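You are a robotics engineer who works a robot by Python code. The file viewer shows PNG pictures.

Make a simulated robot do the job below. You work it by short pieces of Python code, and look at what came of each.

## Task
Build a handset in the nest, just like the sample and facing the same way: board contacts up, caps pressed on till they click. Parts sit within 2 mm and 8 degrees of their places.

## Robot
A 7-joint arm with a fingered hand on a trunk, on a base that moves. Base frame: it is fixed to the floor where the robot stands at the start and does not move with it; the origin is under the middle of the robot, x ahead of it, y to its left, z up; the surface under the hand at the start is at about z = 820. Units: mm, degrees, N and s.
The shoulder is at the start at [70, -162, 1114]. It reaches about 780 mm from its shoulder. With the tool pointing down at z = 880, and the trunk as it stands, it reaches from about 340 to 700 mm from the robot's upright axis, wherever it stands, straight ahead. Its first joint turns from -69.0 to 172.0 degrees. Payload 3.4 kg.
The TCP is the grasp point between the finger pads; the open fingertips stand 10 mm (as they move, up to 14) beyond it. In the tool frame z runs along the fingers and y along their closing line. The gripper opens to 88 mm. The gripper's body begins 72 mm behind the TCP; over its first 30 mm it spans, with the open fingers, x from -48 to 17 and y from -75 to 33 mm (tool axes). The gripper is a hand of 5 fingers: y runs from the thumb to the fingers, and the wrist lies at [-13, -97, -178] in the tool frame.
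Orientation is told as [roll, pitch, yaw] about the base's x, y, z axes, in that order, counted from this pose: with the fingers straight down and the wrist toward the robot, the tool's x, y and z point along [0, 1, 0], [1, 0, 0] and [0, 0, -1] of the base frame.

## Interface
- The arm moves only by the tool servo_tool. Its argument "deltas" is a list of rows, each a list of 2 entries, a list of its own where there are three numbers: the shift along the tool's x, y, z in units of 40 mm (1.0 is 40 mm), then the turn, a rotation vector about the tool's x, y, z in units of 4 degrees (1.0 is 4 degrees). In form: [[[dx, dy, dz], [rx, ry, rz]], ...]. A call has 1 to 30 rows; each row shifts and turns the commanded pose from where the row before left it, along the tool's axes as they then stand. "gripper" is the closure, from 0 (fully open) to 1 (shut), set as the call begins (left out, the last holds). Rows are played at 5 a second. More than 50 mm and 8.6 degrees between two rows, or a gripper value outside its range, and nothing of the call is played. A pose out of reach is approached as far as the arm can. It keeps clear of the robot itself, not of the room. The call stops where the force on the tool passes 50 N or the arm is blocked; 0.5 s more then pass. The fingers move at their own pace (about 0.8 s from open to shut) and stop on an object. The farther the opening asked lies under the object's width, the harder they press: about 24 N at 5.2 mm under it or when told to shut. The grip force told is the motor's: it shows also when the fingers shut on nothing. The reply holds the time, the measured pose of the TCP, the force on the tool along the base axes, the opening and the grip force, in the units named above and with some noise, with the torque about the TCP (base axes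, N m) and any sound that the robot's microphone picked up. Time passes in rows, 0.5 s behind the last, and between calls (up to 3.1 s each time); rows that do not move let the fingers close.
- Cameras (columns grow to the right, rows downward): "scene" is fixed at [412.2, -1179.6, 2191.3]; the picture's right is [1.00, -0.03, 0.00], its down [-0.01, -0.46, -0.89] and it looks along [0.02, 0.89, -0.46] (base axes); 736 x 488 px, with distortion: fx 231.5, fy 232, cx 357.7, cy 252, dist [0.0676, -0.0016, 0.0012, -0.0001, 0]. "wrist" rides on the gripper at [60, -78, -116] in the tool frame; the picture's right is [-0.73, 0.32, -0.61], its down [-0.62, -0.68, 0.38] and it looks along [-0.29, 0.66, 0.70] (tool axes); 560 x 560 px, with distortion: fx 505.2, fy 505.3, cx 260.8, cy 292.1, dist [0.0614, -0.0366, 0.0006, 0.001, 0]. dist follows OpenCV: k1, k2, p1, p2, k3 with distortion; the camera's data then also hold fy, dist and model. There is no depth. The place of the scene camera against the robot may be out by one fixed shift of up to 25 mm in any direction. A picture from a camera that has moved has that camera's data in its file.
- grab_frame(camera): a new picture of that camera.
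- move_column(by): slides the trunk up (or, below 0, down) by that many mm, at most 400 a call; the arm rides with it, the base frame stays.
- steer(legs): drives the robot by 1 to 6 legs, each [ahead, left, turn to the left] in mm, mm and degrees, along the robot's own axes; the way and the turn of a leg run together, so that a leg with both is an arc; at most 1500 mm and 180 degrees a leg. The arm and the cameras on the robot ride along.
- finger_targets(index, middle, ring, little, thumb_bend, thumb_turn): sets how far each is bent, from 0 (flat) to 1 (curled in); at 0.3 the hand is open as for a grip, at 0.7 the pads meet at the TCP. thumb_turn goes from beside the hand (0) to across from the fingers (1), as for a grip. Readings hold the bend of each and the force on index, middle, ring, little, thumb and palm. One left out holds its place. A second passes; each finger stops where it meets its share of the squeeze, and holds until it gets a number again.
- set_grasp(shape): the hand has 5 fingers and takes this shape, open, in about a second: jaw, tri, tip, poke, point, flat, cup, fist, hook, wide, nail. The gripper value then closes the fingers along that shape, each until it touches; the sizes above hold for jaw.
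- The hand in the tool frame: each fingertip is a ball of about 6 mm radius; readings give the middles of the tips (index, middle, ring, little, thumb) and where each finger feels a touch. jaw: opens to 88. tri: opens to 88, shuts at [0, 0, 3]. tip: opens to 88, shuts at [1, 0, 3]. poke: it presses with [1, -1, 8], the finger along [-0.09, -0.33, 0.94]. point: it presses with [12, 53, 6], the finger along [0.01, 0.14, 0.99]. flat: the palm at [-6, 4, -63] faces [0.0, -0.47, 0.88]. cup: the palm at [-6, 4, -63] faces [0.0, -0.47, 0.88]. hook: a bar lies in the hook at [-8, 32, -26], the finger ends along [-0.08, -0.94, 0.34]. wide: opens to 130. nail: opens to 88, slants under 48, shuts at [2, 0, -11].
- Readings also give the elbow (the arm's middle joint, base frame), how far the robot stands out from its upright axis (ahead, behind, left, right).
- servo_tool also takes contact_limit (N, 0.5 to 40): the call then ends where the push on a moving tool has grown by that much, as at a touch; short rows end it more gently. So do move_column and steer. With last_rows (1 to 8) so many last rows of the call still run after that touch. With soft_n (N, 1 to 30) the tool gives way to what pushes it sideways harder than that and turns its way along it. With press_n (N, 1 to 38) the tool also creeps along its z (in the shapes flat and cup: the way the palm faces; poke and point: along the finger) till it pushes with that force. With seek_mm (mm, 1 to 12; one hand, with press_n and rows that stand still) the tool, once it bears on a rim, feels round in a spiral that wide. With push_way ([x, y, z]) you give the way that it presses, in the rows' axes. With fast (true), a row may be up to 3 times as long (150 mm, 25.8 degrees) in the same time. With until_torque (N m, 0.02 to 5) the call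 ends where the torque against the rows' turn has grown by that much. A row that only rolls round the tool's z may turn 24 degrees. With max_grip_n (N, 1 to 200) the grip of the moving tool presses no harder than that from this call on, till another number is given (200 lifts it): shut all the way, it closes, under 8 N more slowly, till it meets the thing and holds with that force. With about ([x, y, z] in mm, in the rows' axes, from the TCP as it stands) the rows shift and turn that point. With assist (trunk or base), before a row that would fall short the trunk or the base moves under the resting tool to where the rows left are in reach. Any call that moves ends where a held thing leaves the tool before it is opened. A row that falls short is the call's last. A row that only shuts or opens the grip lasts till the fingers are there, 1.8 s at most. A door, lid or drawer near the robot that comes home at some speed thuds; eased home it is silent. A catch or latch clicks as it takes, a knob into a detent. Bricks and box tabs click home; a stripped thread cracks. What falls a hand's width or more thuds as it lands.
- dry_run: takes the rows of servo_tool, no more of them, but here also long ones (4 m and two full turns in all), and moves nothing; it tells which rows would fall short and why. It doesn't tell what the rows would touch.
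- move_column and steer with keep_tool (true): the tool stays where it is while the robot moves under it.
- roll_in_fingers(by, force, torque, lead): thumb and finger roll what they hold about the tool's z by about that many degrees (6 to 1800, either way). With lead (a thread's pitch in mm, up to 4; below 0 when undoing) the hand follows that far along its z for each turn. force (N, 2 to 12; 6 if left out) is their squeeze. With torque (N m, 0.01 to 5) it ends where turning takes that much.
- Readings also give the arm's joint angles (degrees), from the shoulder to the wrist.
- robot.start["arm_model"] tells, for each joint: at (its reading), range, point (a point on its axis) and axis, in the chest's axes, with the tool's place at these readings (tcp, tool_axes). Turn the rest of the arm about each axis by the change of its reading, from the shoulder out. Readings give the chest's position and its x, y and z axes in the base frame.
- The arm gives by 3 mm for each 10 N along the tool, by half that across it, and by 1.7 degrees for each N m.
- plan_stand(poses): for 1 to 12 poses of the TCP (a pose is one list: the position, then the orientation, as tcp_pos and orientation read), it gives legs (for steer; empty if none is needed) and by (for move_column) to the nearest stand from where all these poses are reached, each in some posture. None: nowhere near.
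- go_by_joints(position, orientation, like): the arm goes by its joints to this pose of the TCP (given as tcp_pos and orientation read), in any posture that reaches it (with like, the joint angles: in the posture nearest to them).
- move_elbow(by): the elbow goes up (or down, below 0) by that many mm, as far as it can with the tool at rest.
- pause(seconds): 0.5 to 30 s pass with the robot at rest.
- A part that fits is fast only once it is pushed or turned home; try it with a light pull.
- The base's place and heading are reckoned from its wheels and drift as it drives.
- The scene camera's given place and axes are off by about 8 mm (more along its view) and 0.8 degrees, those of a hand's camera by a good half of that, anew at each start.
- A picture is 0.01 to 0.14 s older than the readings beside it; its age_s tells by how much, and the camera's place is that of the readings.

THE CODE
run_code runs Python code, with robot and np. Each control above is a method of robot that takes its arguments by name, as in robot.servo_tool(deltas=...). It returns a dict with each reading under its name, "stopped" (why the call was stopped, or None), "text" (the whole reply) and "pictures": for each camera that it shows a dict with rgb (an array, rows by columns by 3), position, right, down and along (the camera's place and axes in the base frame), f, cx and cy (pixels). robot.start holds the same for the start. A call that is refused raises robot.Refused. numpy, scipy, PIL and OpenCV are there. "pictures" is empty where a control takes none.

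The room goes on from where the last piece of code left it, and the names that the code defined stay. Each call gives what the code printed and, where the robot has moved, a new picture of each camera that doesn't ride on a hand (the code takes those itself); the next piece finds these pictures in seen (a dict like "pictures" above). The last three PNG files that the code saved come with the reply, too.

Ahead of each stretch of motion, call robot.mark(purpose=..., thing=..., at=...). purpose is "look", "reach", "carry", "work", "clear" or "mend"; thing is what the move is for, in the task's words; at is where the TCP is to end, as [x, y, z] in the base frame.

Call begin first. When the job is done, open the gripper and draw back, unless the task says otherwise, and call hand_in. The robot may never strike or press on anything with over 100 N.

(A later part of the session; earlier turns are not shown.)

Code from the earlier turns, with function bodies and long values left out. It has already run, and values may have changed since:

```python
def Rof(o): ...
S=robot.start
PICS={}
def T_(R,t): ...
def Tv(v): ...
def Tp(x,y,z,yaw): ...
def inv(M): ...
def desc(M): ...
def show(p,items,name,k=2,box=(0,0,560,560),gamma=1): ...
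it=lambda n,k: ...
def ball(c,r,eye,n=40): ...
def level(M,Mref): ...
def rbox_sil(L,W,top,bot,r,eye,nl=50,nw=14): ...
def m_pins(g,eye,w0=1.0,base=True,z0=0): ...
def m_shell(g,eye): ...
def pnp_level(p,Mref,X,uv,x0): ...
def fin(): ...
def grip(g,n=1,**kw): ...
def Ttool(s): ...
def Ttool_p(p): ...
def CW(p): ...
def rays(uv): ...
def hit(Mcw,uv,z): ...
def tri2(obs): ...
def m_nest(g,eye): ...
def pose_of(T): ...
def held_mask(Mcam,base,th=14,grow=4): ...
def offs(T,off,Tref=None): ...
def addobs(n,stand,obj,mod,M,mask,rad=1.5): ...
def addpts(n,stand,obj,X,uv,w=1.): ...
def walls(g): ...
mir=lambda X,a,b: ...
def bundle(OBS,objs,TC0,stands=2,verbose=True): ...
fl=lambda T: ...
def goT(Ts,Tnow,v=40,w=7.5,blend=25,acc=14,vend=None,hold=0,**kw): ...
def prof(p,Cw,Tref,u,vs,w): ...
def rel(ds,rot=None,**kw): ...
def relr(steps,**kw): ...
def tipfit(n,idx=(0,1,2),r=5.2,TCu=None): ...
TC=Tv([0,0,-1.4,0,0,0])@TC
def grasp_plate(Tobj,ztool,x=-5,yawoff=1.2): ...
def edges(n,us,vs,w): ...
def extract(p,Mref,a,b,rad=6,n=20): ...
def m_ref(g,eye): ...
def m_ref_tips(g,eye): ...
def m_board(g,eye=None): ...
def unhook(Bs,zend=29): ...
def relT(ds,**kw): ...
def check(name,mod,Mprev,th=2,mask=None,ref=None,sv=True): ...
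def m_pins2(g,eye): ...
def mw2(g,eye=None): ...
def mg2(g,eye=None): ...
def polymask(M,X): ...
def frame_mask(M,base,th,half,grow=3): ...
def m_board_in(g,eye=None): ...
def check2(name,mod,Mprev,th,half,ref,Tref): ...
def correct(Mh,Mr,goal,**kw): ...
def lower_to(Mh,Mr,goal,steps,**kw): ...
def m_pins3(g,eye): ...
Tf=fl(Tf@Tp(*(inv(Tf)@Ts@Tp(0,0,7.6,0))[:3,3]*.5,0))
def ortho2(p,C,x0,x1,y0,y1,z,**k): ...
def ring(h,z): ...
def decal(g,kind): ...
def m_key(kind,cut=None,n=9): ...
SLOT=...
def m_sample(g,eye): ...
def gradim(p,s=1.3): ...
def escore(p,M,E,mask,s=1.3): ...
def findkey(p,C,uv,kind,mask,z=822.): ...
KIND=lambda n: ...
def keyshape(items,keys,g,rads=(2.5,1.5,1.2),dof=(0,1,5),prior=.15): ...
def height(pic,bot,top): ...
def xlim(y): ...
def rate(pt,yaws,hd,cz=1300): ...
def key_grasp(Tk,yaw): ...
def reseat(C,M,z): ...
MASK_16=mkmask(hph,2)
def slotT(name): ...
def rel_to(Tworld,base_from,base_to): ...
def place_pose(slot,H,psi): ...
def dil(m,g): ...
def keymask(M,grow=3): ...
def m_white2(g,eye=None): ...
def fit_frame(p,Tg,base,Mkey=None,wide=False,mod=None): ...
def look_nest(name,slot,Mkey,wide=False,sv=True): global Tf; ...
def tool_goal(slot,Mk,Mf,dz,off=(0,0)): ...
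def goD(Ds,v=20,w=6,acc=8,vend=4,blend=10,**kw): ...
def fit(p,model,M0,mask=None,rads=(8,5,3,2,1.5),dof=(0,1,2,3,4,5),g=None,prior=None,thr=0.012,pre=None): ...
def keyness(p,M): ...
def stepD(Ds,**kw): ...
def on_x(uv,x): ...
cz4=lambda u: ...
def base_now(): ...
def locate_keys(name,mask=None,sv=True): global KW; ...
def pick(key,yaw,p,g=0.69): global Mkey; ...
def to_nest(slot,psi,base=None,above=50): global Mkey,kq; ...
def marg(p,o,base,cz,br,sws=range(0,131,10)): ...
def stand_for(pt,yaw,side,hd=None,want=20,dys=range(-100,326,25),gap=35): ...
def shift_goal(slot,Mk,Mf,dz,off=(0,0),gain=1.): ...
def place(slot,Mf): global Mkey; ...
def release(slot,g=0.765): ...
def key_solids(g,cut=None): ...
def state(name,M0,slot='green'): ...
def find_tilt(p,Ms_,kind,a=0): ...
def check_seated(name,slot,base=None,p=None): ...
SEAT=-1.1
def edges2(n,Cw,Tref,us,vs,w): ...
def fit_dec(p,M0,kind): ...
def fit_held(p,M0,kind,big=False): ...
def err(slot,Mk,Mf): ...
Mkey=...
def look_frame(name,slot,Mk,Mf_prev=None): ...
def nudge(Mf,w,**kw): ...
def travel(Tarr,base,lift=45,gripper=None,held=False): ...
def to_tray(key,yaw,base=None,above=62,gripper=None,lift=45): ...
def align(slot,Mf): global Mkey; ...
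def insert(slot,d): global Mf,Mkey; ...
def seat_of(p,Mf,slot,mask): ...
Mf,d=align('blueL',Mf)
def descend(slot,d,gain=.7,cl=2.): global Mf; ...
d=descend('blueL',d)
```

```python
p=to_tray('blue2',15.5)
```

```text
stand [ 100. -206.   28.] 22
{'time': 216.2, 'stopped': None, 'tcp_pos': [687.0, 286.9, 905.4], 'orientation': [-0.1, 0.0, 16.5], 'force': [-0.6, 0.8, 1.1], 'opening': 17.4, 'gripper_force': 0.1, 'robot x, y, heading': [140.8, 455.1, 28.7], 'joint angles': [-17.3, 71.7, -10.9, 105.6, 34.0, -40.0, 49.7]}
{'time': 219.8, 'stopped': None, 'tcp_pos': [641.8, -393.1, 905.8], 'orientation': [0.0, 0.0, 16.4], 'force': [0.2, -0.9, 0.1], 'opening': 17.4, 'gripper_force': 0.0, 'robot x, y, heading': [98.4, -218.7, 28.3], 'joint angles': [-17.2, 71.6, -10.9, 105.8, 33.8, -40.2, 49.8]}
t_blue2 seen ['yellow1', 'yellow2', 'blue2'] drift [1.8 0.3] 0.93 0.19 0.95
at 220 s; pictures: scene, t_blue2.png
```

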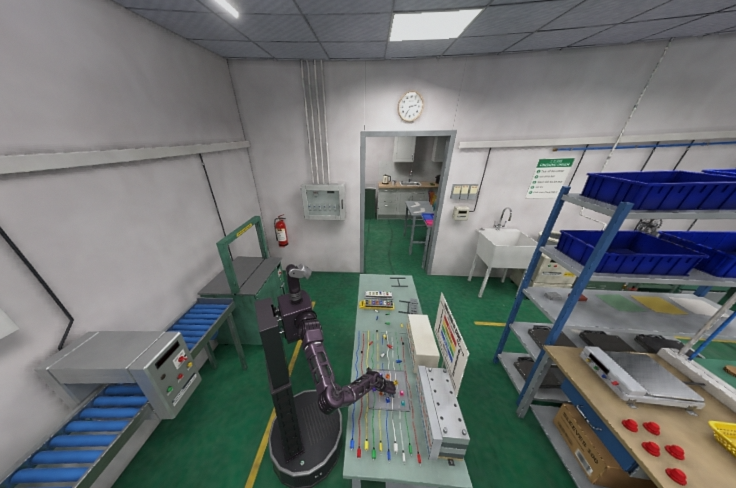

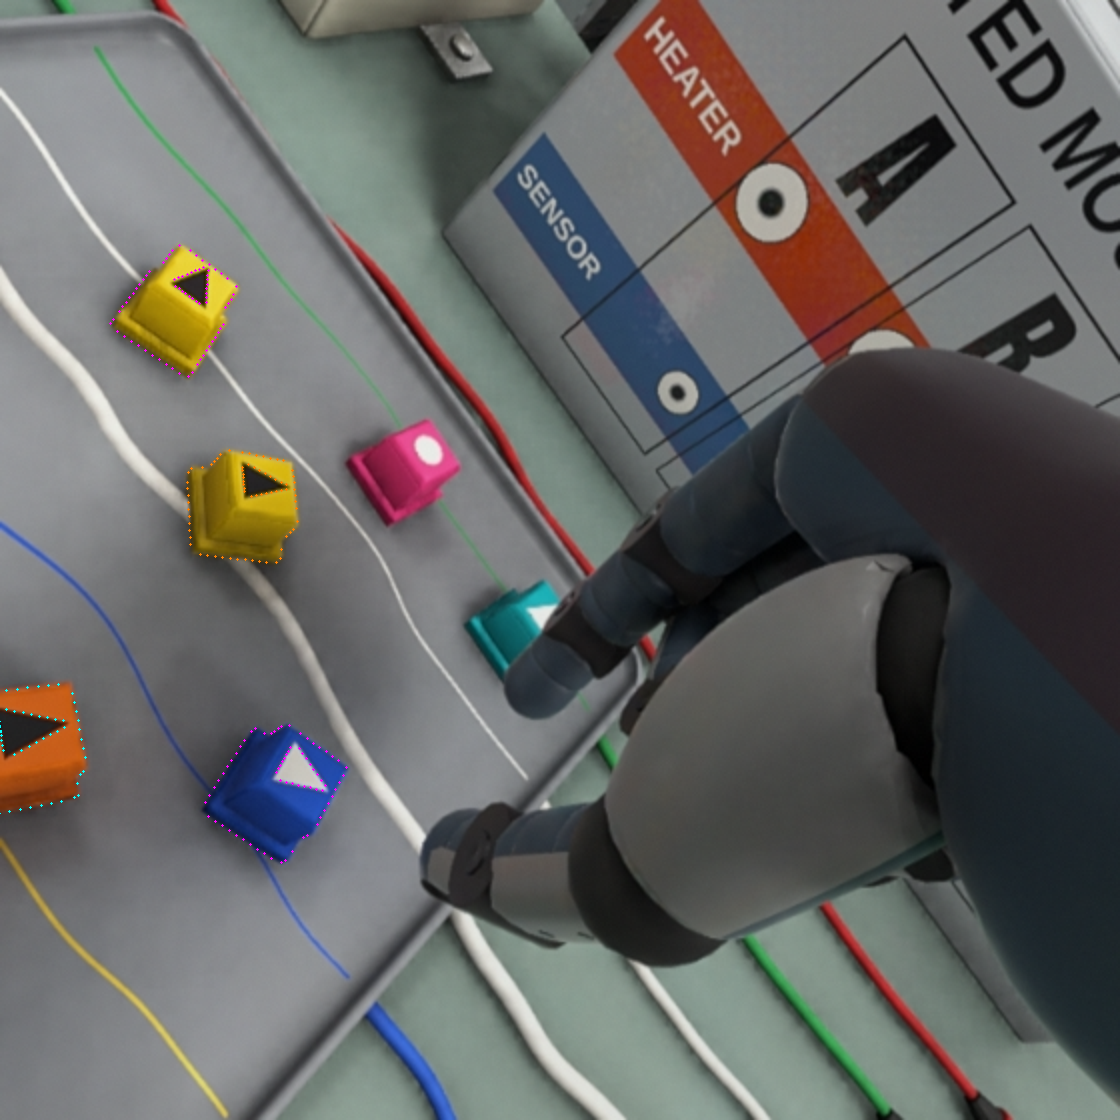

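```python
pick('blue2',16,p)
```

```text
blue2 [ 645.54 -380.93  822.7     0.      0.    -72.97] 0.101 1.0 73
{'time': 221.5, 'stopped': None, 'tcp_pos': [647.7, -379.2, 840.9], 'orientation': [0.0, 0.2, 16.8], 'force': [0.1, -0.1, -0.2], 'opening': 23.2, 'gripper_force': 0.0, 'robot x, y, heading': [98.6, -220.8, 28.2], 'joint angles': [-7.4, 59.9, -19.4, 93.5, 30.3, -36.7, 41.4]}
  off [-1.37 -1.73 -0.64] 0.088 1.0
{'time': 222.9, 'stopped': None, 'tcp_pos': [647.6, -379.2, 841.1], 'orientation': [0.0, 0.2, 16.8], 'force': [0.3, -0.1, -0.1], 'opening': 8.1, 'gripper_force': 5.3, 'robot x, y, heading': [98.6, -220.8, 28.2], 'joint angles': [-7.5, 59.9, -19.3, 93.5, 30.3, -36.7, 41.5]}
tips [[-0.6, 11.8, 4.2], [-7.0, -3.6, -43.2], [-20.8, -6.3, -51.3], [-30.0, -6.9, -55.1], [0.1, -11.9, 3.2]] ff [6.0, 0.0, 0.0, 0.0, 6.1, 0.0] tq [0.01, 0.03, 0.01]
  held [  -0.48   -1.46   17.63 -179.73   -0.23  179.89] 0.165 0.84 38 [[0.1, 8.6, 4.1], None, None, None, [0.0, -7.3, 2.5]]
at 223 s; pictures: scene, h_blue2.png
```

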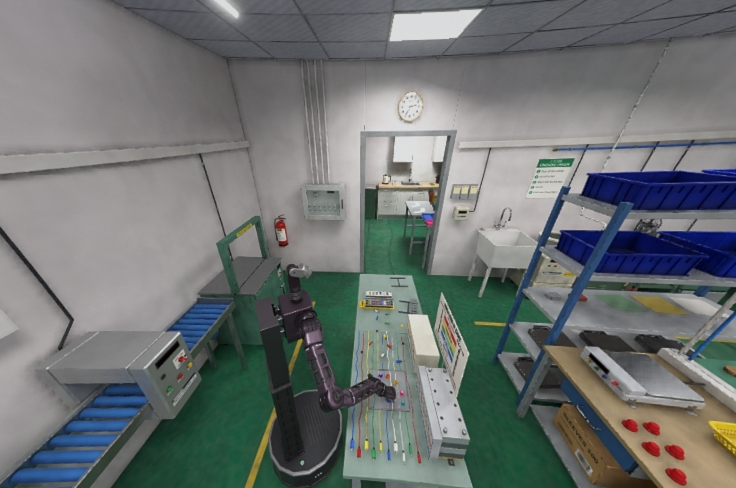

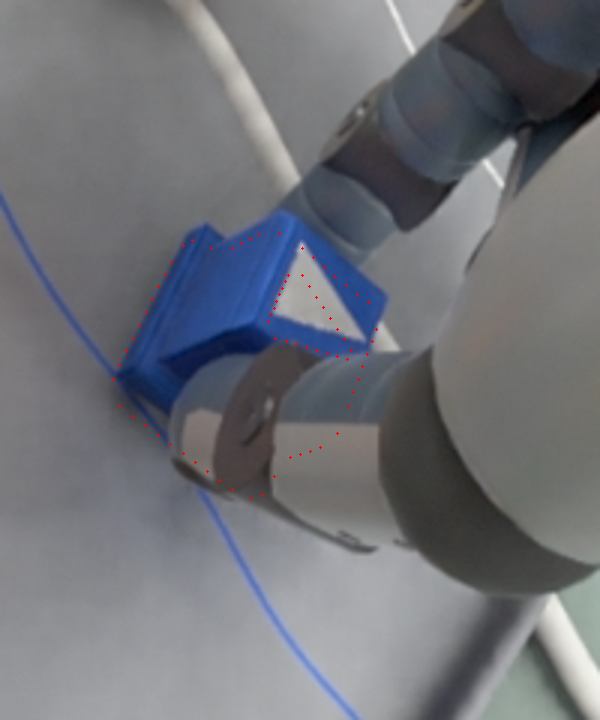

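```python
def fit_held(p,M0,kind,big=False):
    if big:
        best=None
        for dy in (0,1.5,-1.5,3,-3,4.5):
            Md,i0=fit_dec(p,inv(TC)@Tp(0,dy,0,0)@TC@M0,kind)
            Mx,inf=fit(p,m_key(kind),Md,MASK_16,rads=(2,1.5,1.2),prior=[.5,.5,.25,1.2,1.2,1.5],thr=.006)
            sc=inf['inl']*inf['n']/50-inf['mad']
            if best is None or sc>best[0]+.02: best=(sc,Mx,inf)
        return best[1],best[2]
    Md,_=fit(p,lambda g,e:decal(g,kind),M0,MASK_16,dof=(0,1,5),rads=(4,2,1.5),prior=[.3,.3,1,1,1,1])
    return fit(p,m_key(kind),Md,MASK_16,rads=(1.5,1.2),prior=[.3,.3,.12,.6,.6,1],thr=.006)
p=PICS['h_blue2']; Mkey,inf=fit_held(p,Mkey,'^',True); print(desc(TC@Mkey),inf['mad'],inf['inl'],inf['n'])
show(p,[(Mkey,m_key('^'))],'h_blue2',k=3,box=(160,270,360,510),gamma=.7)
```

```text
[  -0.5     0.83   17.61  179.25   -0.07 -179.33] 0.077 1.0 49
at 223 s; pictures: h_blue2.png
```

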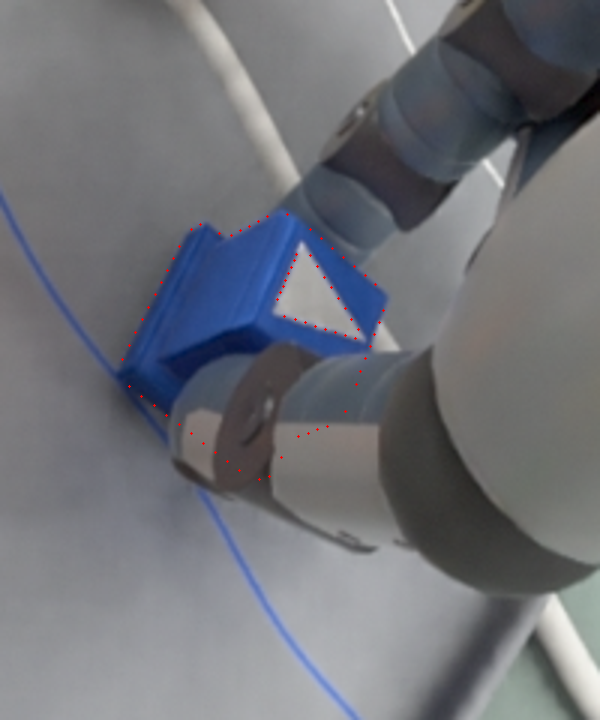

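```python
YG=0.
def align(slot,Mf):
    global Mkey
    goD([tool_goal(slot,Mkey,Mf,28),tool_goal(slot,Mkey,Mf,10.5)])
    if S['stopped']: raise RuntimeError('stopped')
    Mkey,Mf,e=look_nest('p_'+slot,slot,Mkey,sv=False); d=err(slot,Mkey,Mf); print('   foot',d.round(2))
    assert np.abs(e[:2]).max()<5 and np.abs(e[3:]).max()<3.5
    rot=np.abs(e[3:]).max()>.9
    if rot or np.abs(d[:2]).max()>1.6:
        gl=tool_goal if rot else shift_goal
        stepD([gl(slot,Mkey,Mf,dz) for dz in (8.5,7.2)])
        Mf,d,p,inf=look_frame('p_'+slot,slot,Mkey)
    return Mf,d
Mf=to_nest('blueR',-4.5)
```

```text
stand [171. 682.  28.] 20
{'time': 225.2, 'stopped': None, 'tcp_pos': [589.2, -369.7, 911.9], 'orientation': [0.1, -0.2, -1.0], 'force': [-0.2, 0.5, 0.5], 'opening': 8.1, 'gripper_force': 5.2, 'robot x, y, heading': [98.6, -220.8, 28.2], 'joint angles': [-23.8, 60.4, -3.0, 121.4, 16.6, -64.4, 68.6]}
{'time': 229.8, 'stopped': None, 'tcp_pos': [639.2, 544.0, 912.2], 'orientation': [0.0, -0.3, -0.2], 'force': [-0.2, 0.0, -0.1], 'opening': 8.8, 'gripper_force': 5.4, 'robot x, y, heading': [150.6, 682.5, 28.7], 'joint angles': [-23.9, 60.4, -3.0, 121.2, 16.7, -64.1, 68.5]}
tips [[-0.6, 11.8, 4.2], [-7.5, -1.8, -47.7], [-20.8, -4.0, -54.0], [-30.5, -4.6, -57.7], [-1.2, -12.0, 2.1]] ff [5.8, 0.0, 0.0, 0.0, 5.7, 0.1] tq [0.0, -0.01, 0.0]
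n_blueR key in tool [ -0.85   0.63  17.66 178.25  -0.08 179.03] 0.111 0.92 48 | frame [643.12 538.73 851.43  -0.01  -0.06  -1.61] 0.054 1.0 271
   key in pocket (u,v,z,r,p,y) [-19.03  16.55  48.28   0.1    1.61   2.36]
at 230 s; pictures: scene, n_blueR.png
```

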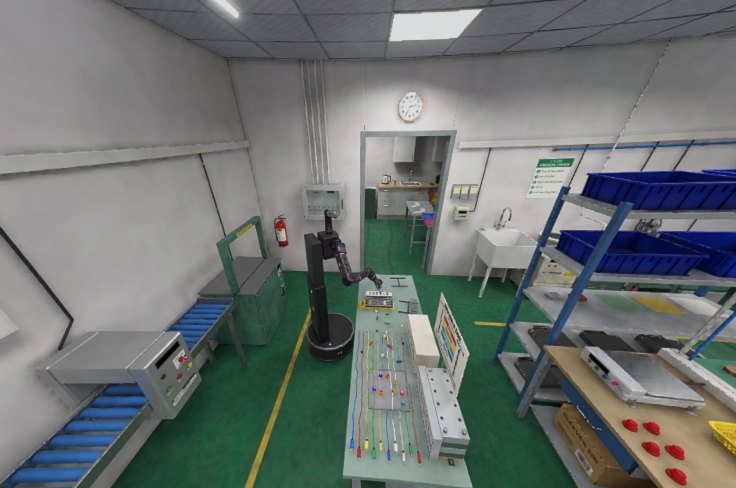

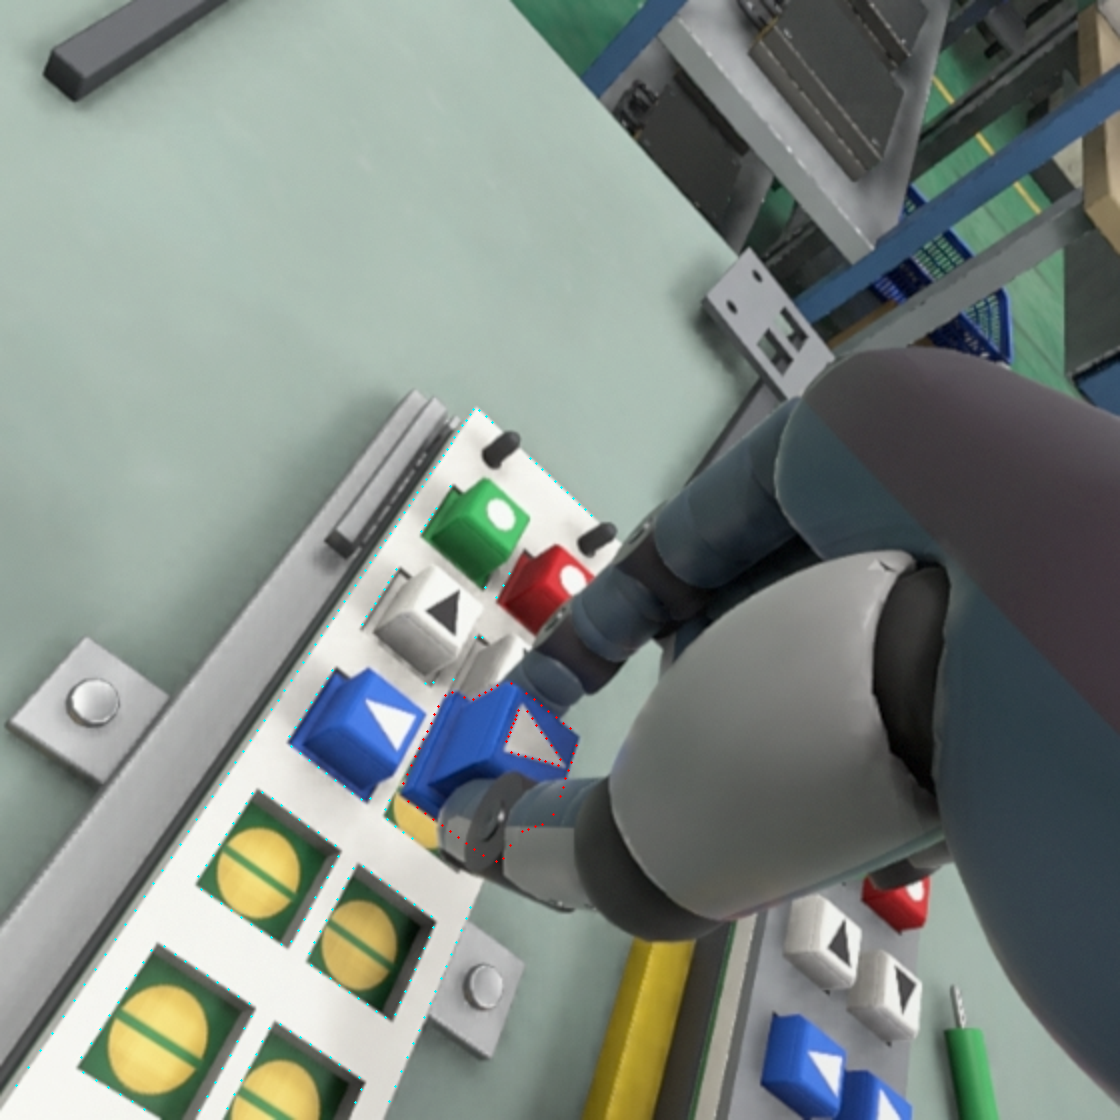

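```python
Mf,d=align('blueR',Mf)
d=descend('blueR',d,gain=.9)
```

```text
{'time': 232.0, 'stopped': None, 'tcp_pos': [656.6, 526.9, 874.4], 'orientation': [0.0, -1.9, -2.6], 'force': [0.1, 0.8, -0.4], 'opening': 7.9, 'gripper_force': 4.8, 'robot x, y, heading': [150.6, 682.0, 28.7], 'joint angles': [-21.0, 55.5, -5.8, 112.1, 11.6, -58.4, 67.5]}
p_blueR key in tool [  -0.28    0.39   17.65  178.99   -0.09 -178.9 ] 0.093 1.0 49 | frame [643.24 538.77 851.23  -0.04  -0.05  -1.59] 0.059 1.0 265
   key in pocket (u,v,z,r,p,y) [-1.05  0.33 11.24  0.12 -0.83 -2.08]
   foot [-1.07  0.33 11.24]
{'time': 232.8, 'stopped': None, 'tcp_pos': [658.6, 527.6, 868.9], 'orientation': [-0.1, -0.8, -0.6], 'force': [0.3, 0.1, -0.7], 'opening': 7.9, 'gripper_force': 5.0, 'robot x, y, heading': [150.5, 683.2, 29.2], 'joint angles': [-20.3, 56.4, -6.9, 110.6, 13.8, -56.4, 65.5]}
p_blueR frame [643.88 539.25 850.41  -0.    -0.06  -1.62] 0.065 1.0 255 foot [-0.15  0.92  7.13]
{'time': 234.7, 'stopped': "stopped in row 7: the force on the tool changed by as much as was asked; the commanded pose now lies on the row's line, as far along as the tool got", 'tcp_pos': [660.6, 526.0, 865.5], 'orientation': [-0.1, -0.8, -0.6], 'force': [0.0, 0.6, 0.1], 'opening': 8.5, 'gripper_force': 5.2, 'robot x, y, heading': [150.5, 683.2, 29.2], 'joint angles': [-20.1, 56.0, -7.2, 109.6, 13.4, -55.5, 65.3]}
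tips [[1.5, 11.6, 4.8], [-7.5, -1.8, -47.7], [-20.8, -4.0, -54.0], [-30.5, -4.6, -57.7], [-0.3, -11.4, 3.1]] ff [5.7, 0.1, 0.1, 0.0, 5.7, 0.1] tq [0.02, 0.02, -0.03]
i_blueR frame [644.28 538.9  851.38  -0.03   0.    -1.59] 0.067 0.99 245 foot [ 0.59 -0.65  2.37]
  key in tool [  -0.28    0.39   17.65  178.99   -0.09 -178.9 ] -> [ -0.31   0.6   17.66 179.    -0.13 178.65] foot [ 0.8  -0.68  2.37]
at 235 s; pictures: scene, i_blueR.png
```

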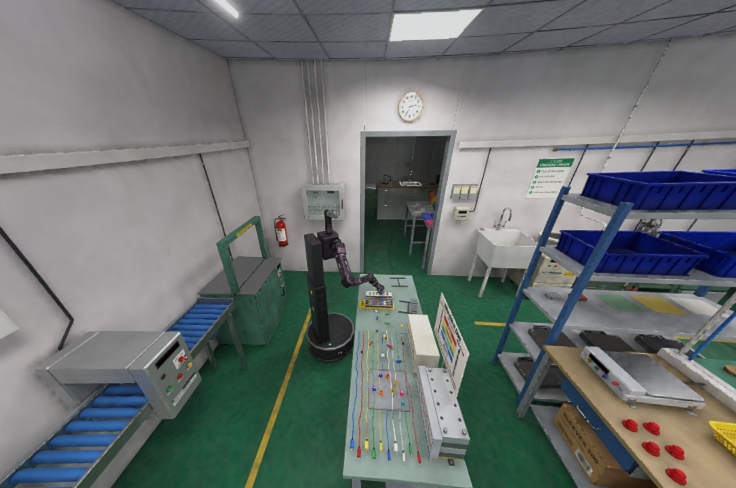

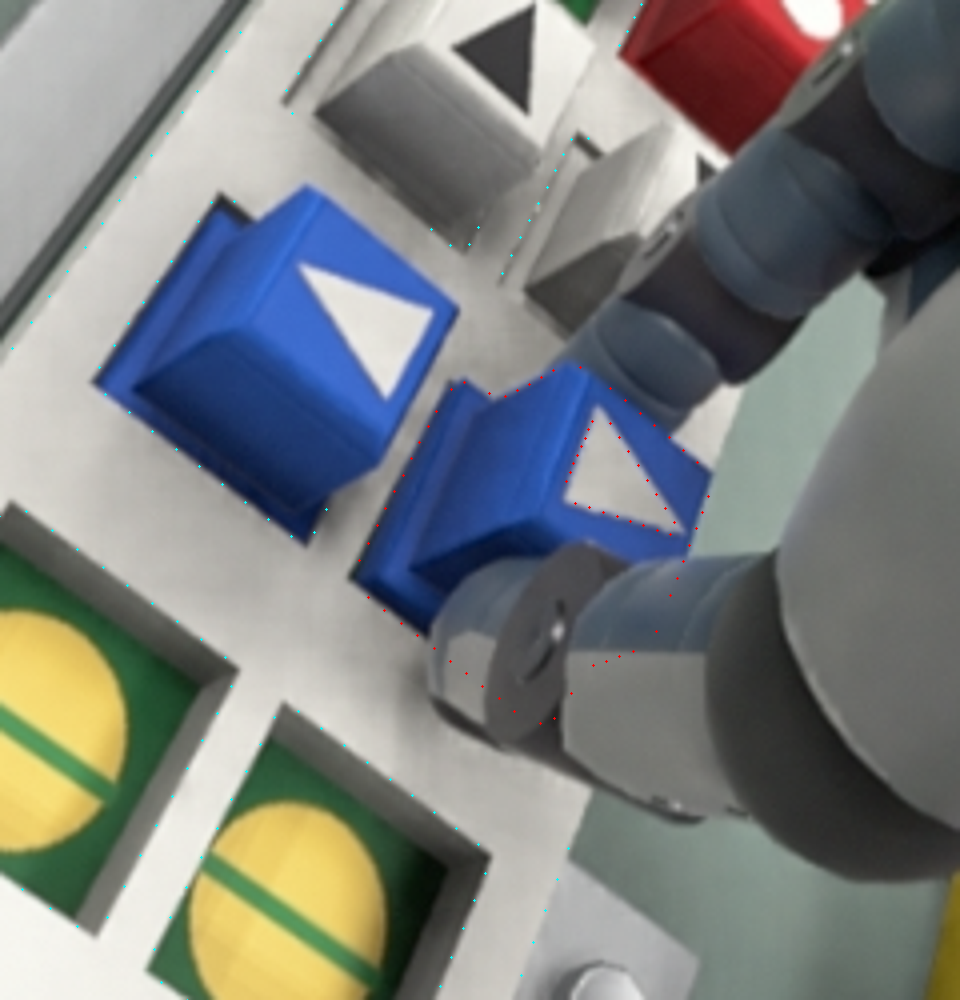

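```python
F=TC@Mf; stepD([T_(np.eye(3),F[:3,:3]@np.array(w)) for w in ([-.4,.4,-1.],[-.4,.4,-2.2])],contact_limit=3.5)
release('blueR')
```

```text
{'time': 235.4, 'stopped': None, 'tcp_pos': [658.5, 525.6, 865.7], 'orientation': [-0.1, -0.9, -0.6], 'force': [0.4, -1.1, 0.4], 'opening': 8.7, 'gripper_force': 4.7, 'robot x, y, heading': [150.5, 683.2, 29.2], 'joint angles': [-20.1, 55.8, -7.2, 109.5, 13.2, -55.4, 65.3]}
{'time': 236.8, 'stopped': None, 'tcp_pos': [658.5, 525.9, 865.2], 'orientation': [0.0, -0.8, -0.6], 'force': [-0.3, -0.3, 0.5], 'opening': 20.6, 'gripper_force': 0.1, 'robot x, y, heading': [150.4, 683.3, 29.2], 'joint angles': [-20.0, 55.7, -7.3, 109.4, 13.2, -55.4, 65.2]}
tips [[0.4, 16.1, 3.6], [-7.3, -3.3, -39.9], [-21.0, -6.8, -47.2], [-30.1, -6.2, -51.8], [0.2, -17.1, 1.7]] ff [0.1, 0.0, 0.0, 0.1, 0.1, 0.2] tq [0.02, 0.01, 0.03]
blueR SEATED [ 0.43 -0.28 -0.09  0.16  0.86  0.22] 0.109 0.98 45 frame [643.61 538.86 852.09  -0.03  -0.    -1.54] 0.073
at 237 s; pictures: scene, r_blueR.png
```

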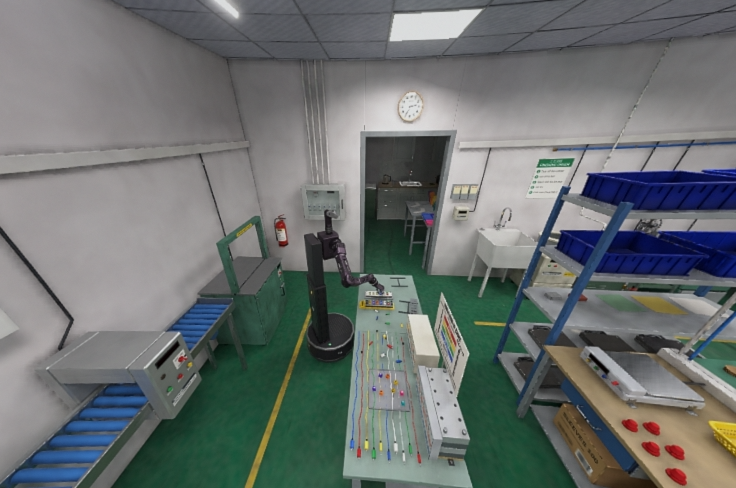

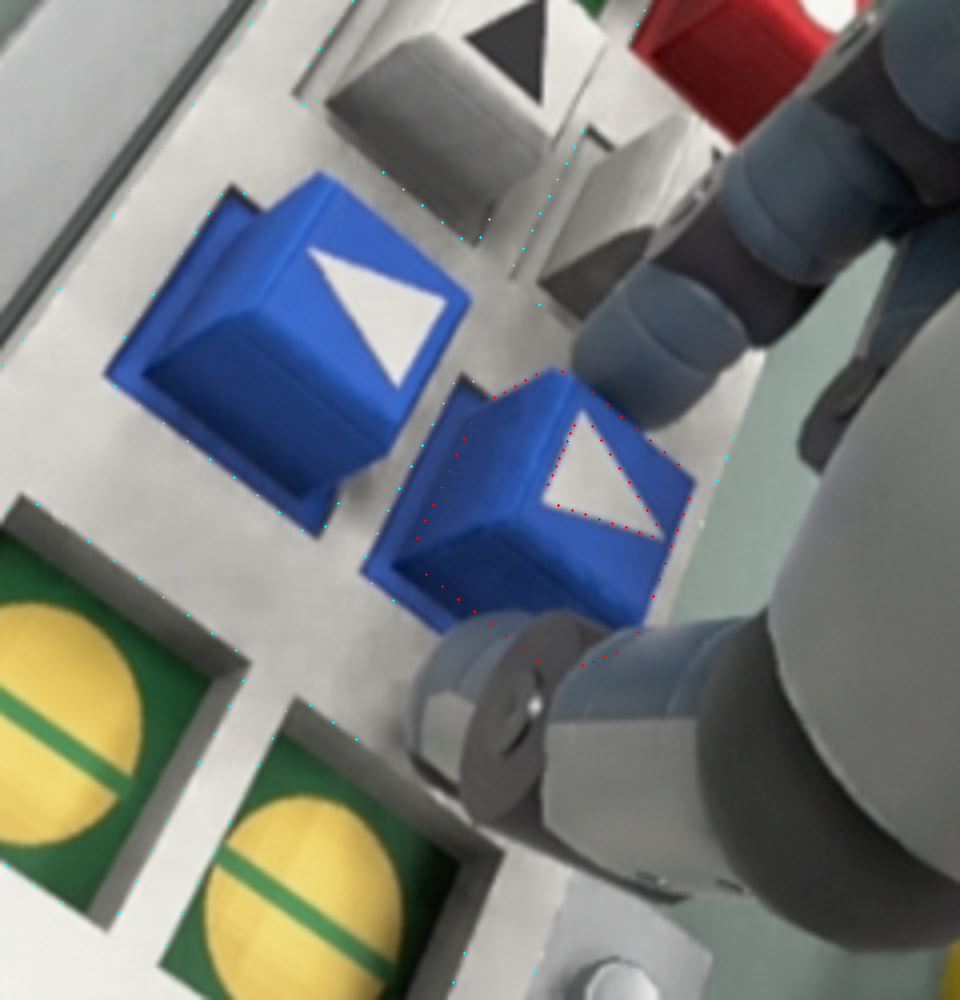

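```python
xlim0=xlim
def xlim(y):
    a=np.radians(desc(Tf)[5]+4.5); return xlim0(y)+min(8,Tf[0,3]-651-(y-Tf[1,3])*np.sin(a))
print([(y,round(xlim0(y)),round(xlim(y))) for y in (-200,0,450,680)])
p=to_tray('orange1',46)
```

```text
[(-200, 135, 143), (0, 151, 159), (450, 187, 184), (680, 206, 191)]
stand [ 115. -119.   28.] 20
{'time': 239.9, 'stopped': None, 'tcp_pos': [695.3, 568.4, 901.3], 'orientation': [-0.3, -0.4, 47.3], 'force': [-0.3, 0.1, 0.3], 'opening': 20.7, 'gripper_force': 0.1, 'robot x, y, heading': [150.5, 683.2, 29.2], 'joint angles': [4.4, 73.2, -32.5, 97.2, 68.5, -28.6, -1.3]}
{'time': 244.6, 'stopped': None, 'tcp_pos': [620.4, -255.7, 901.8], 'orientation': [-0.1, -0.4, 45.2], 'force': [0.5, -0.4, -0.4], 'opening': 20.7, 'gripper_force': 0.0, 'robot x, y, heading': [77.2, -118.0, 26.8], 'joint angles': [4.3, 73.3, -32.4, 97.3, 68.4, -28.5, -1.0]}
t_orange1 seen ['purple1', 'orange1'] drift [ 2.5 -3.6] 0.24 0.115 1.0
at 245 s; pictures: scene, t_orange1.png
```

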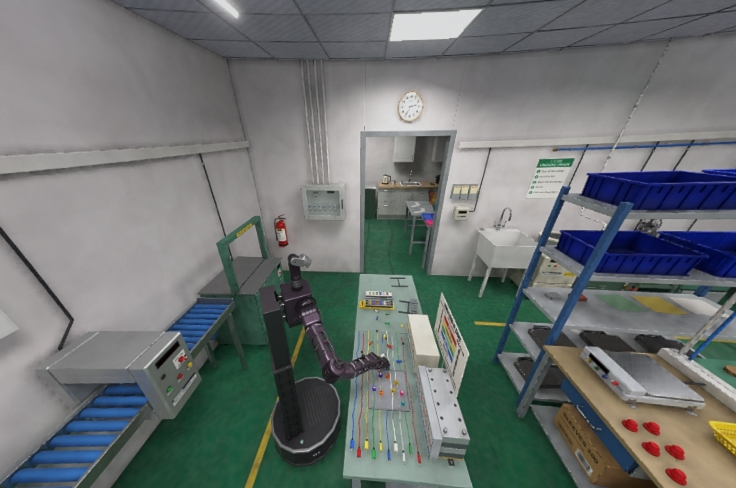

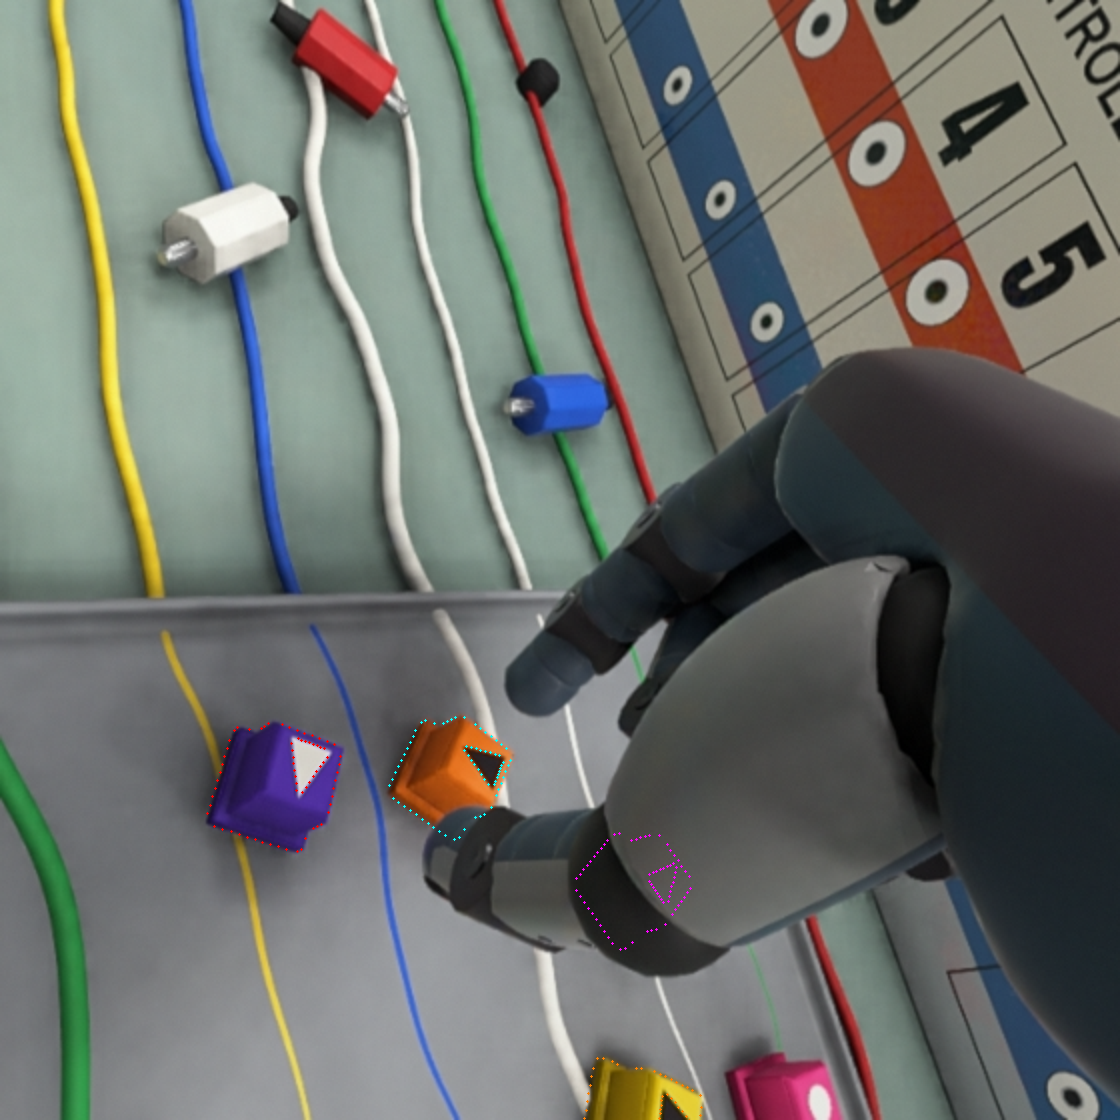

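```python
pick('orange1',46,p)
```

```text
orange1 [ 659.74 -247.13  822.7     0.      0.    136.48] 0.072 1.0 50
{'time': 246.3, 'stopped': None, 'tcp_pos': [660.2, -244.6, 840.8], 'orientation': [-0.1, -0.1, 46.4], 'force': [-0.5, 0.6, 0.0], 'opening': 26.0, 'gripper_force': 0.1, 'robot x, y, heading': [77.2, -118.0, 26.8], 'joint angles': [15.1, 58.4, -36.0, 75.5, 78.5, -31.8, -24.9]}
  off [-1.47 -1.58 -0.62] 0.127 0.95
{'time': 247.7, 'stopped': None, 'tcp_pos': [659.9, -245.1, 840.9], 'orientation': [-0.1, -0.1, 46.4], 'force': [-0.2, 0.3, 0.6], 'opening': 9.3, 'gripper_force': 5.6, 'robot x, y, heading': [77.2, -118.0, 26.8], 'joint angles': [15.0, 58.4, -36.0, 75.6, 78.3, -31.8, -24.8]}
tips [[-0.2, 11.0, 5.2], [-6.9, -2.6, -43.6], [-20.6, -6.1, -50.4], [-30.3, -6.5, -55.2], [0.5, -13.0, 2.3]] ff [4.9, 0.0, 0.0, 0.0, 4.8, 0.0] tq [0.01, -0.01, -0.03]
  held [ -0.54  -1.03  17.67 179.62   0.15  -2.02] 0.089 1.0 48 [[-0.4, 7.5, 3.8], None, None, None, [-0.7, -8.8, 2.8]]
at 248 s; pictures: scene, h_orange1.png
```

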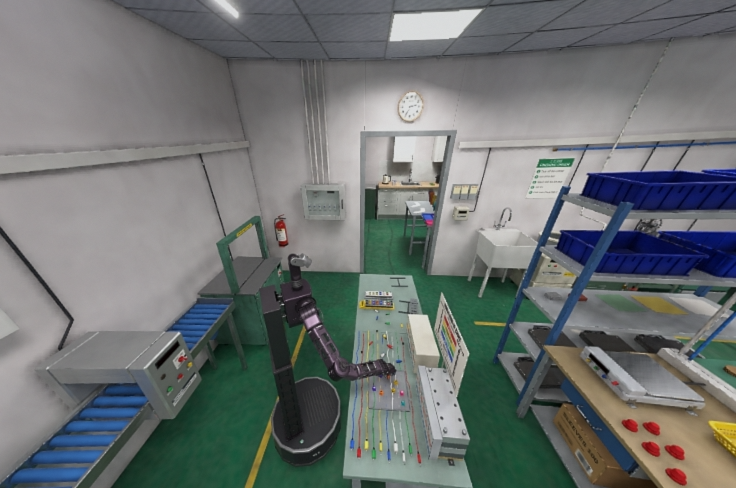

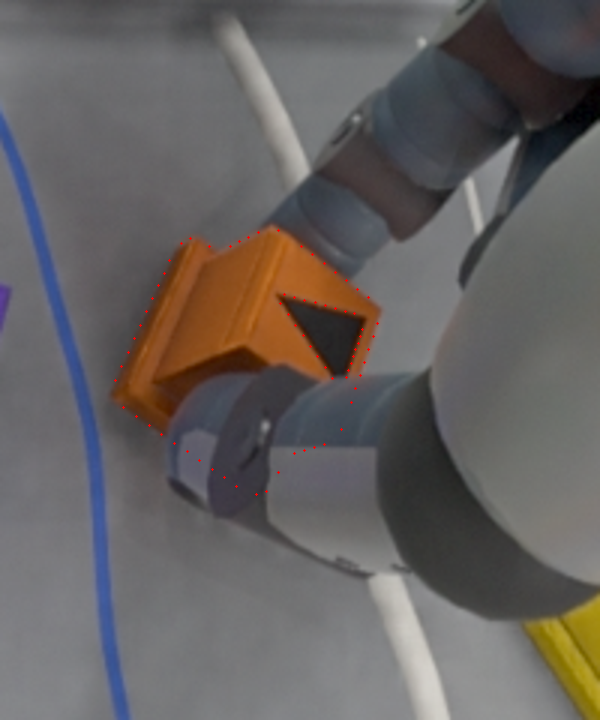

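```python
stand_for.__defaults__=(None,20,range(-100,326,25),42)
Mf=to_nest('orangeL',85.5)
```

```text
stand [142. 453.  28.] 24
{'time': 250.4, 'stopped': None, 'tcp_pos': [564.1, -30.6, 912.7], 'orientation': [0.0, 0.2, 85.1], 'force': [-0.7, 0.1, 0.8], 'opening': 9.2, 'gripper_force': 5.1, 'robot x, y, heading': [77.2, -118.0, 26.8], 'joint angles': [32.0, 44.9, -46.7, 96.5, 68.2, -56.0, -26.5]}
{'time': 254.0, 'stopped': None, 'tcp_pos': [640.0, 537.8, 913.8], 'orientation': [0.0, 0.2, 86.1], 'force': [-0.2, 0.2, -0.7], 'opening': 9.2, 'gripper_force': 5.5, 'robot x, y, heading': [156.3, 437.7, 28.0], 'joint angles': [32.0, 44.9, -46.8, 96.5, 68.2, -55.9, -26.5]}
tips [[-0.2, 11.0, 5.2], [-7.1, -2.3, -48.2], [-20.5, -4.4, -53.5], [-31.2, -6.2, -57.1], [0.1, -12.2, 3.3]] ff [4.9, 0.1, 0.1, 0.1, 4.8, 0.1] tq [0.01, 0.0, 0.01]
n_orangeL key in tool [  -2.31   -0.76   17.64 -179.18   -1.7    -1.59] 0.069 0.96 27 | frame [643.51 536.1  852.23   0.06  -0.09  -1.3 ] 0.054 1.0 316
   key in pocket (u,v,z,r,p,y) [ 14.41 -11.75  49.    -1.12  -1.55  -0.98]
at 254 s; pictures: scene, n_orangeL.png
```

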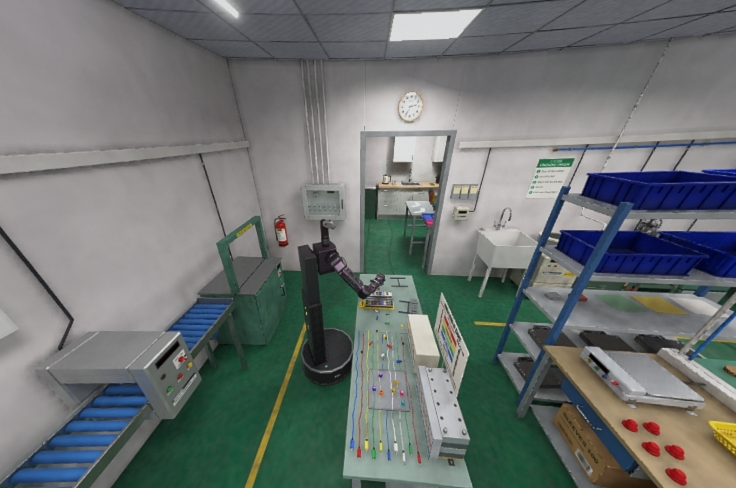

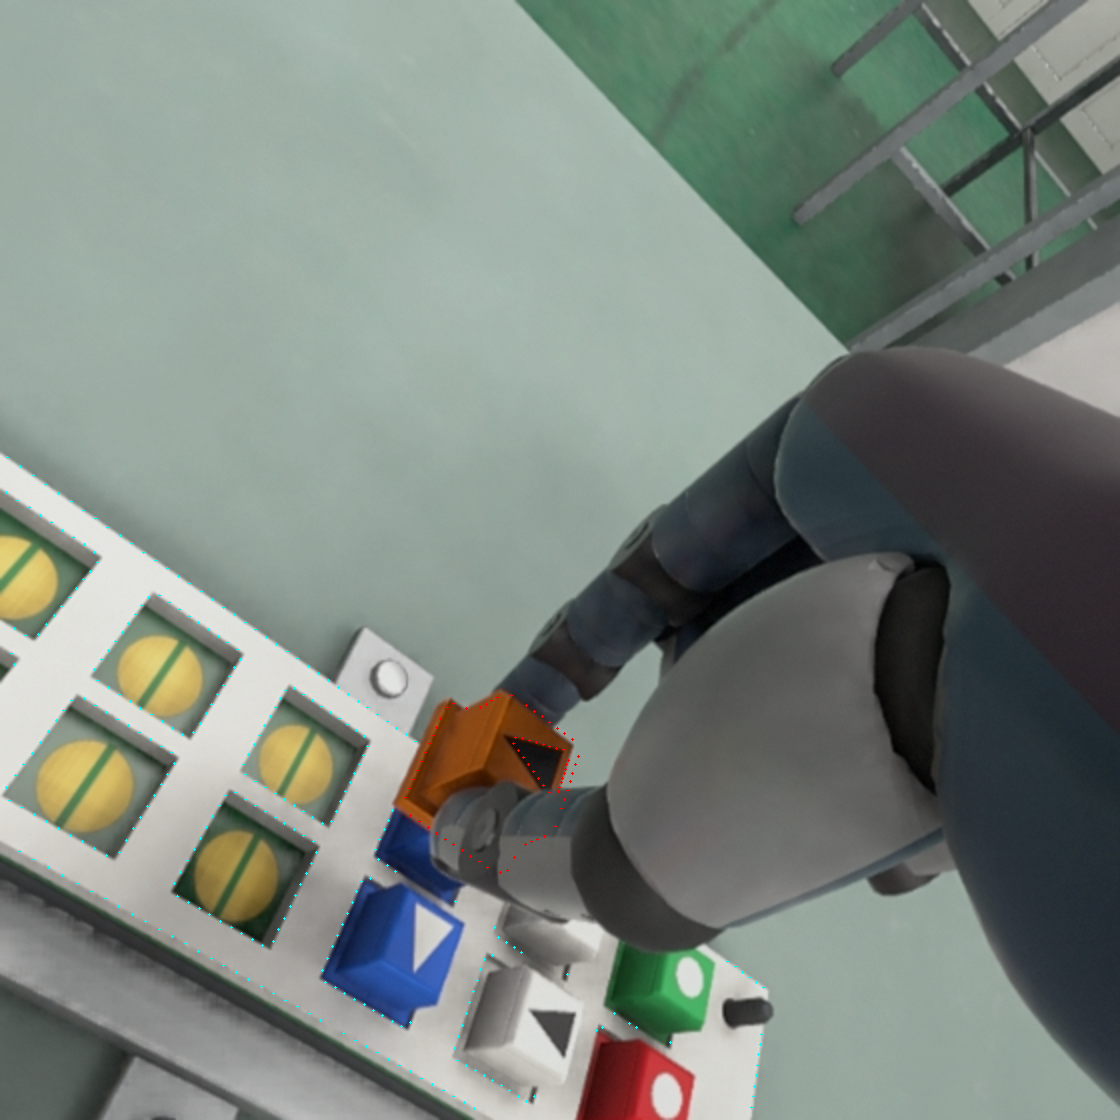

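```python
p=PICS['n_orangeL']; M0=inv(TC)@T_(Rof([0,0,0])*0+np.diag([1.,-1,-1])@Tp(0,0,0,2.0)[:3,:3],[-.54,-1.03,17.67]); print(desc(TC@M0))
Md,i0=fit_dec(p,M0,'^'); print(desc(TC@Md),i0['mad'],i0['inl'],i0['n'])
Mx,inf=fit(p,m_key('^'),Md,MASK_16,rads=(2,1.5,1.2),prior=[.5,.5,.25,1.2,1.2,1.5],thr=.006); print(desc(TC@Mx),inf['mad'],inf['inl'],inf['n'])
My,inf=fit(p,m_key('^'),M0,MASK_16,rads=(3,2,1.5,1.2),prior=[.5,.5,.25,1.2,1.2,1.5],thr=.006); print(desc(TC@My),inf['mad'],inf['inl'],inf['n'])
show(p,[(My,m_key('^')),(Mx,m_key('^'))],'dbg',k=6,box=(180,320,310,450),gamma=.7)
```

```text
[ -0.54  -1.03  17.67 180.     0.    -2.  ]
[ -1.82  -0.45  17.67 180.     0.    -2.2 ] 0.052 1.0 13
[  -2.29   -0.75   17.63 -179.2    -1.61   -1.69] 0.064 0.96 27
[  -0.58   -0.96   17.91 -179.79   -0.19   -1.79] 0.074 0.98 52
at 254 s; pictures: dbg.png
```

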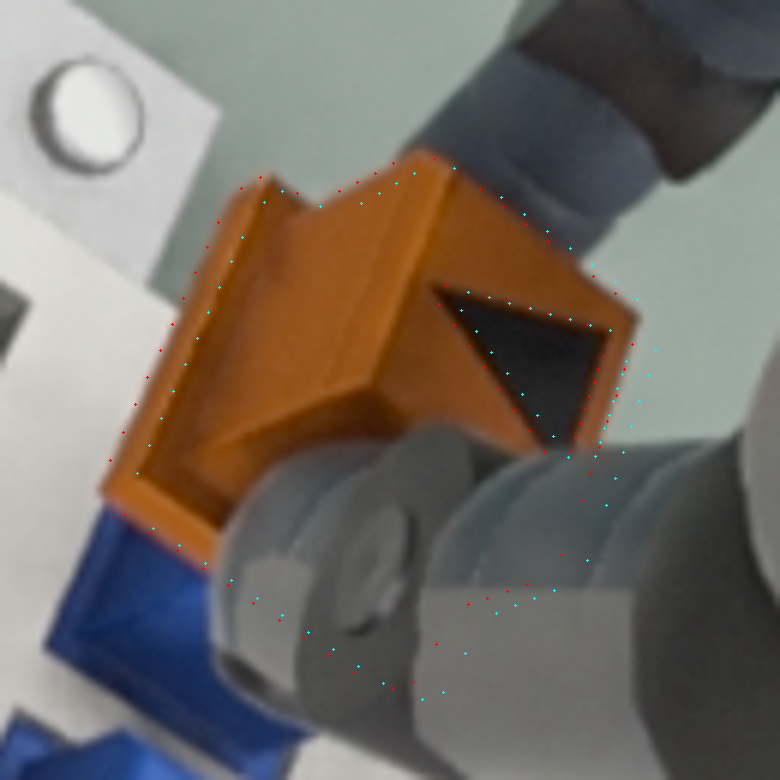

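```python
def fit_held(p,M0,kind,big=False):
    c=[]
    if big:
        for dy in (0,1.5,-1.5,3,-3,4.5):
            M1=inv(TC)@Tp(0,dy,0,0)@TC@M0
            c.append(fit(p,m_key(kind),M1,MASK_16,rads=(3,2,1.5,1.2),prior=[.6,.6,.25,1.2,1.2,1.5],thr=.006))
            Md,i0=fit_dec(p,M1,kind)
            c.append(fit(p,m_key(kind),Md,MASK_16,rads=(2,1.5,1.2),prior=[.5,.5,.25,1.2,1.2,1.5],thr=.006))
    else:
        c.append(fit(p,m_key(kind),M0,MASK_16,rads=(2,1.5,1.2),prior=[.3,.3,.12,.6,.6,1],thr=.006))
        Md,_=fit(p,lambda g,e:decal(g,kind),M0,MASK_16,dof=(0,1,5),rads=(4,2,1.5),prior=[.3,.3,1,1,1,1])
        c.append(fit(p,m_key(kind),Md,MASK_16,rads=(1.5,1.2),prior=[.3,.3,.12,.6,.6,1],thr=.006))
    best=None
    for Mx,inf in c:
        sc=inf['inl']*inf['n']/50-inf['mad']
        if best is None or sc>best[0]+.02: best=(sc,Mx,inf)
    return best[1],best[2]
Mkey=My
Mf,d=align('orangeL',Mf)
d=descend('orangeL',d,gain=.9)
```

```text
{'time': 255.3, 'stopped': None, 'tcp_pos': [626.4, 550.6, 874.1], 'orientation': [0.2, -0.5, 86.8], 'force': [-0.8, 0.3, -0.6], 'opening': 11.3, 'gripper_force': 4.9, 'robot x, y, heading': [156.3, 437.7, 28.0], 'joint angles': [29.4, 41.1, -48.5, 92.1, 66.0, -51.5, -29.4]}
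p_orangeL key in tool [  -0.1    -0.9    17.92 -178.02    0.51    0.88] 0.128 0.98 48 | frame [643.47 536.17 851.28   0.07  -0.09  -1.33] 0.068 0.99 277
   key in pocket (u,v,z,r,p,y) [-1.12  0.6  10.59 -1.64  0.8  -2.73]
   foot [-1.1   0.64 10.59]
{'time': 256.2, 'stopped': None, 'tcp_pos': [626.8, 549.3, 871.6], 'orientation': [-0.9, -1.9, 89.6], 'force': [1.0, -0.1, -0.4], 'opening': 11.3, 'gripper_force': 5.2, 'robot x, y, heading': [156.3, 437.7, 28.0], 'joint angles': [28.8, 41.6, -48.5, 91.2, 68.9, -49.9, -35.0]}
p_orangeL frame [643.42 537.09 852.09   0.07  -0.07  -1.36] 0.06 0.96 257 foot [-0.48 -1.02  7.35]
{'time': 258.1, 'stopped': None, 'tcp_pos': [628.9, 550.1, 864.6], 'orientation': [-0.9, -1.9, 89.6], 'force': [-0.1, 0.2, -0.2], 'opening': 6.7, 'gripper_force': 5.5, 'robot x, y, heading': [156.3, 437.7, 28.0], 'joint angles': [28.9, 40.7, -48.7, 89.3, 69.3, -49.3, -36.4]}
tips [[1.4, 7.8, 3.2], [-7.1, -2.3, -48.2], [-20.4, -3.9, -52.7], [-30.7, -5.4, -57.9], [0.2, -11.5, 2.3]] ff [3.0, 0.0, 0.0, 0.1, 2.9, 0.0] tq [-0.05, 0.01, 0.02]
i_orangeL frame [643.44 536.08 851.42   0.08  -0.04  -1.28] 0.06 0.96 254 foot [1.54 0.83 0.65]
  key in tool [  -0.1    -0.9    17.92 -178.02    0.51    0.88] -> [  -1.31   -1.55   17.91 -178.01    0.46    2.11] foot [2.75 0.2  0.66]
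at 258 s; pictures: scene, i_orangeL.png
```

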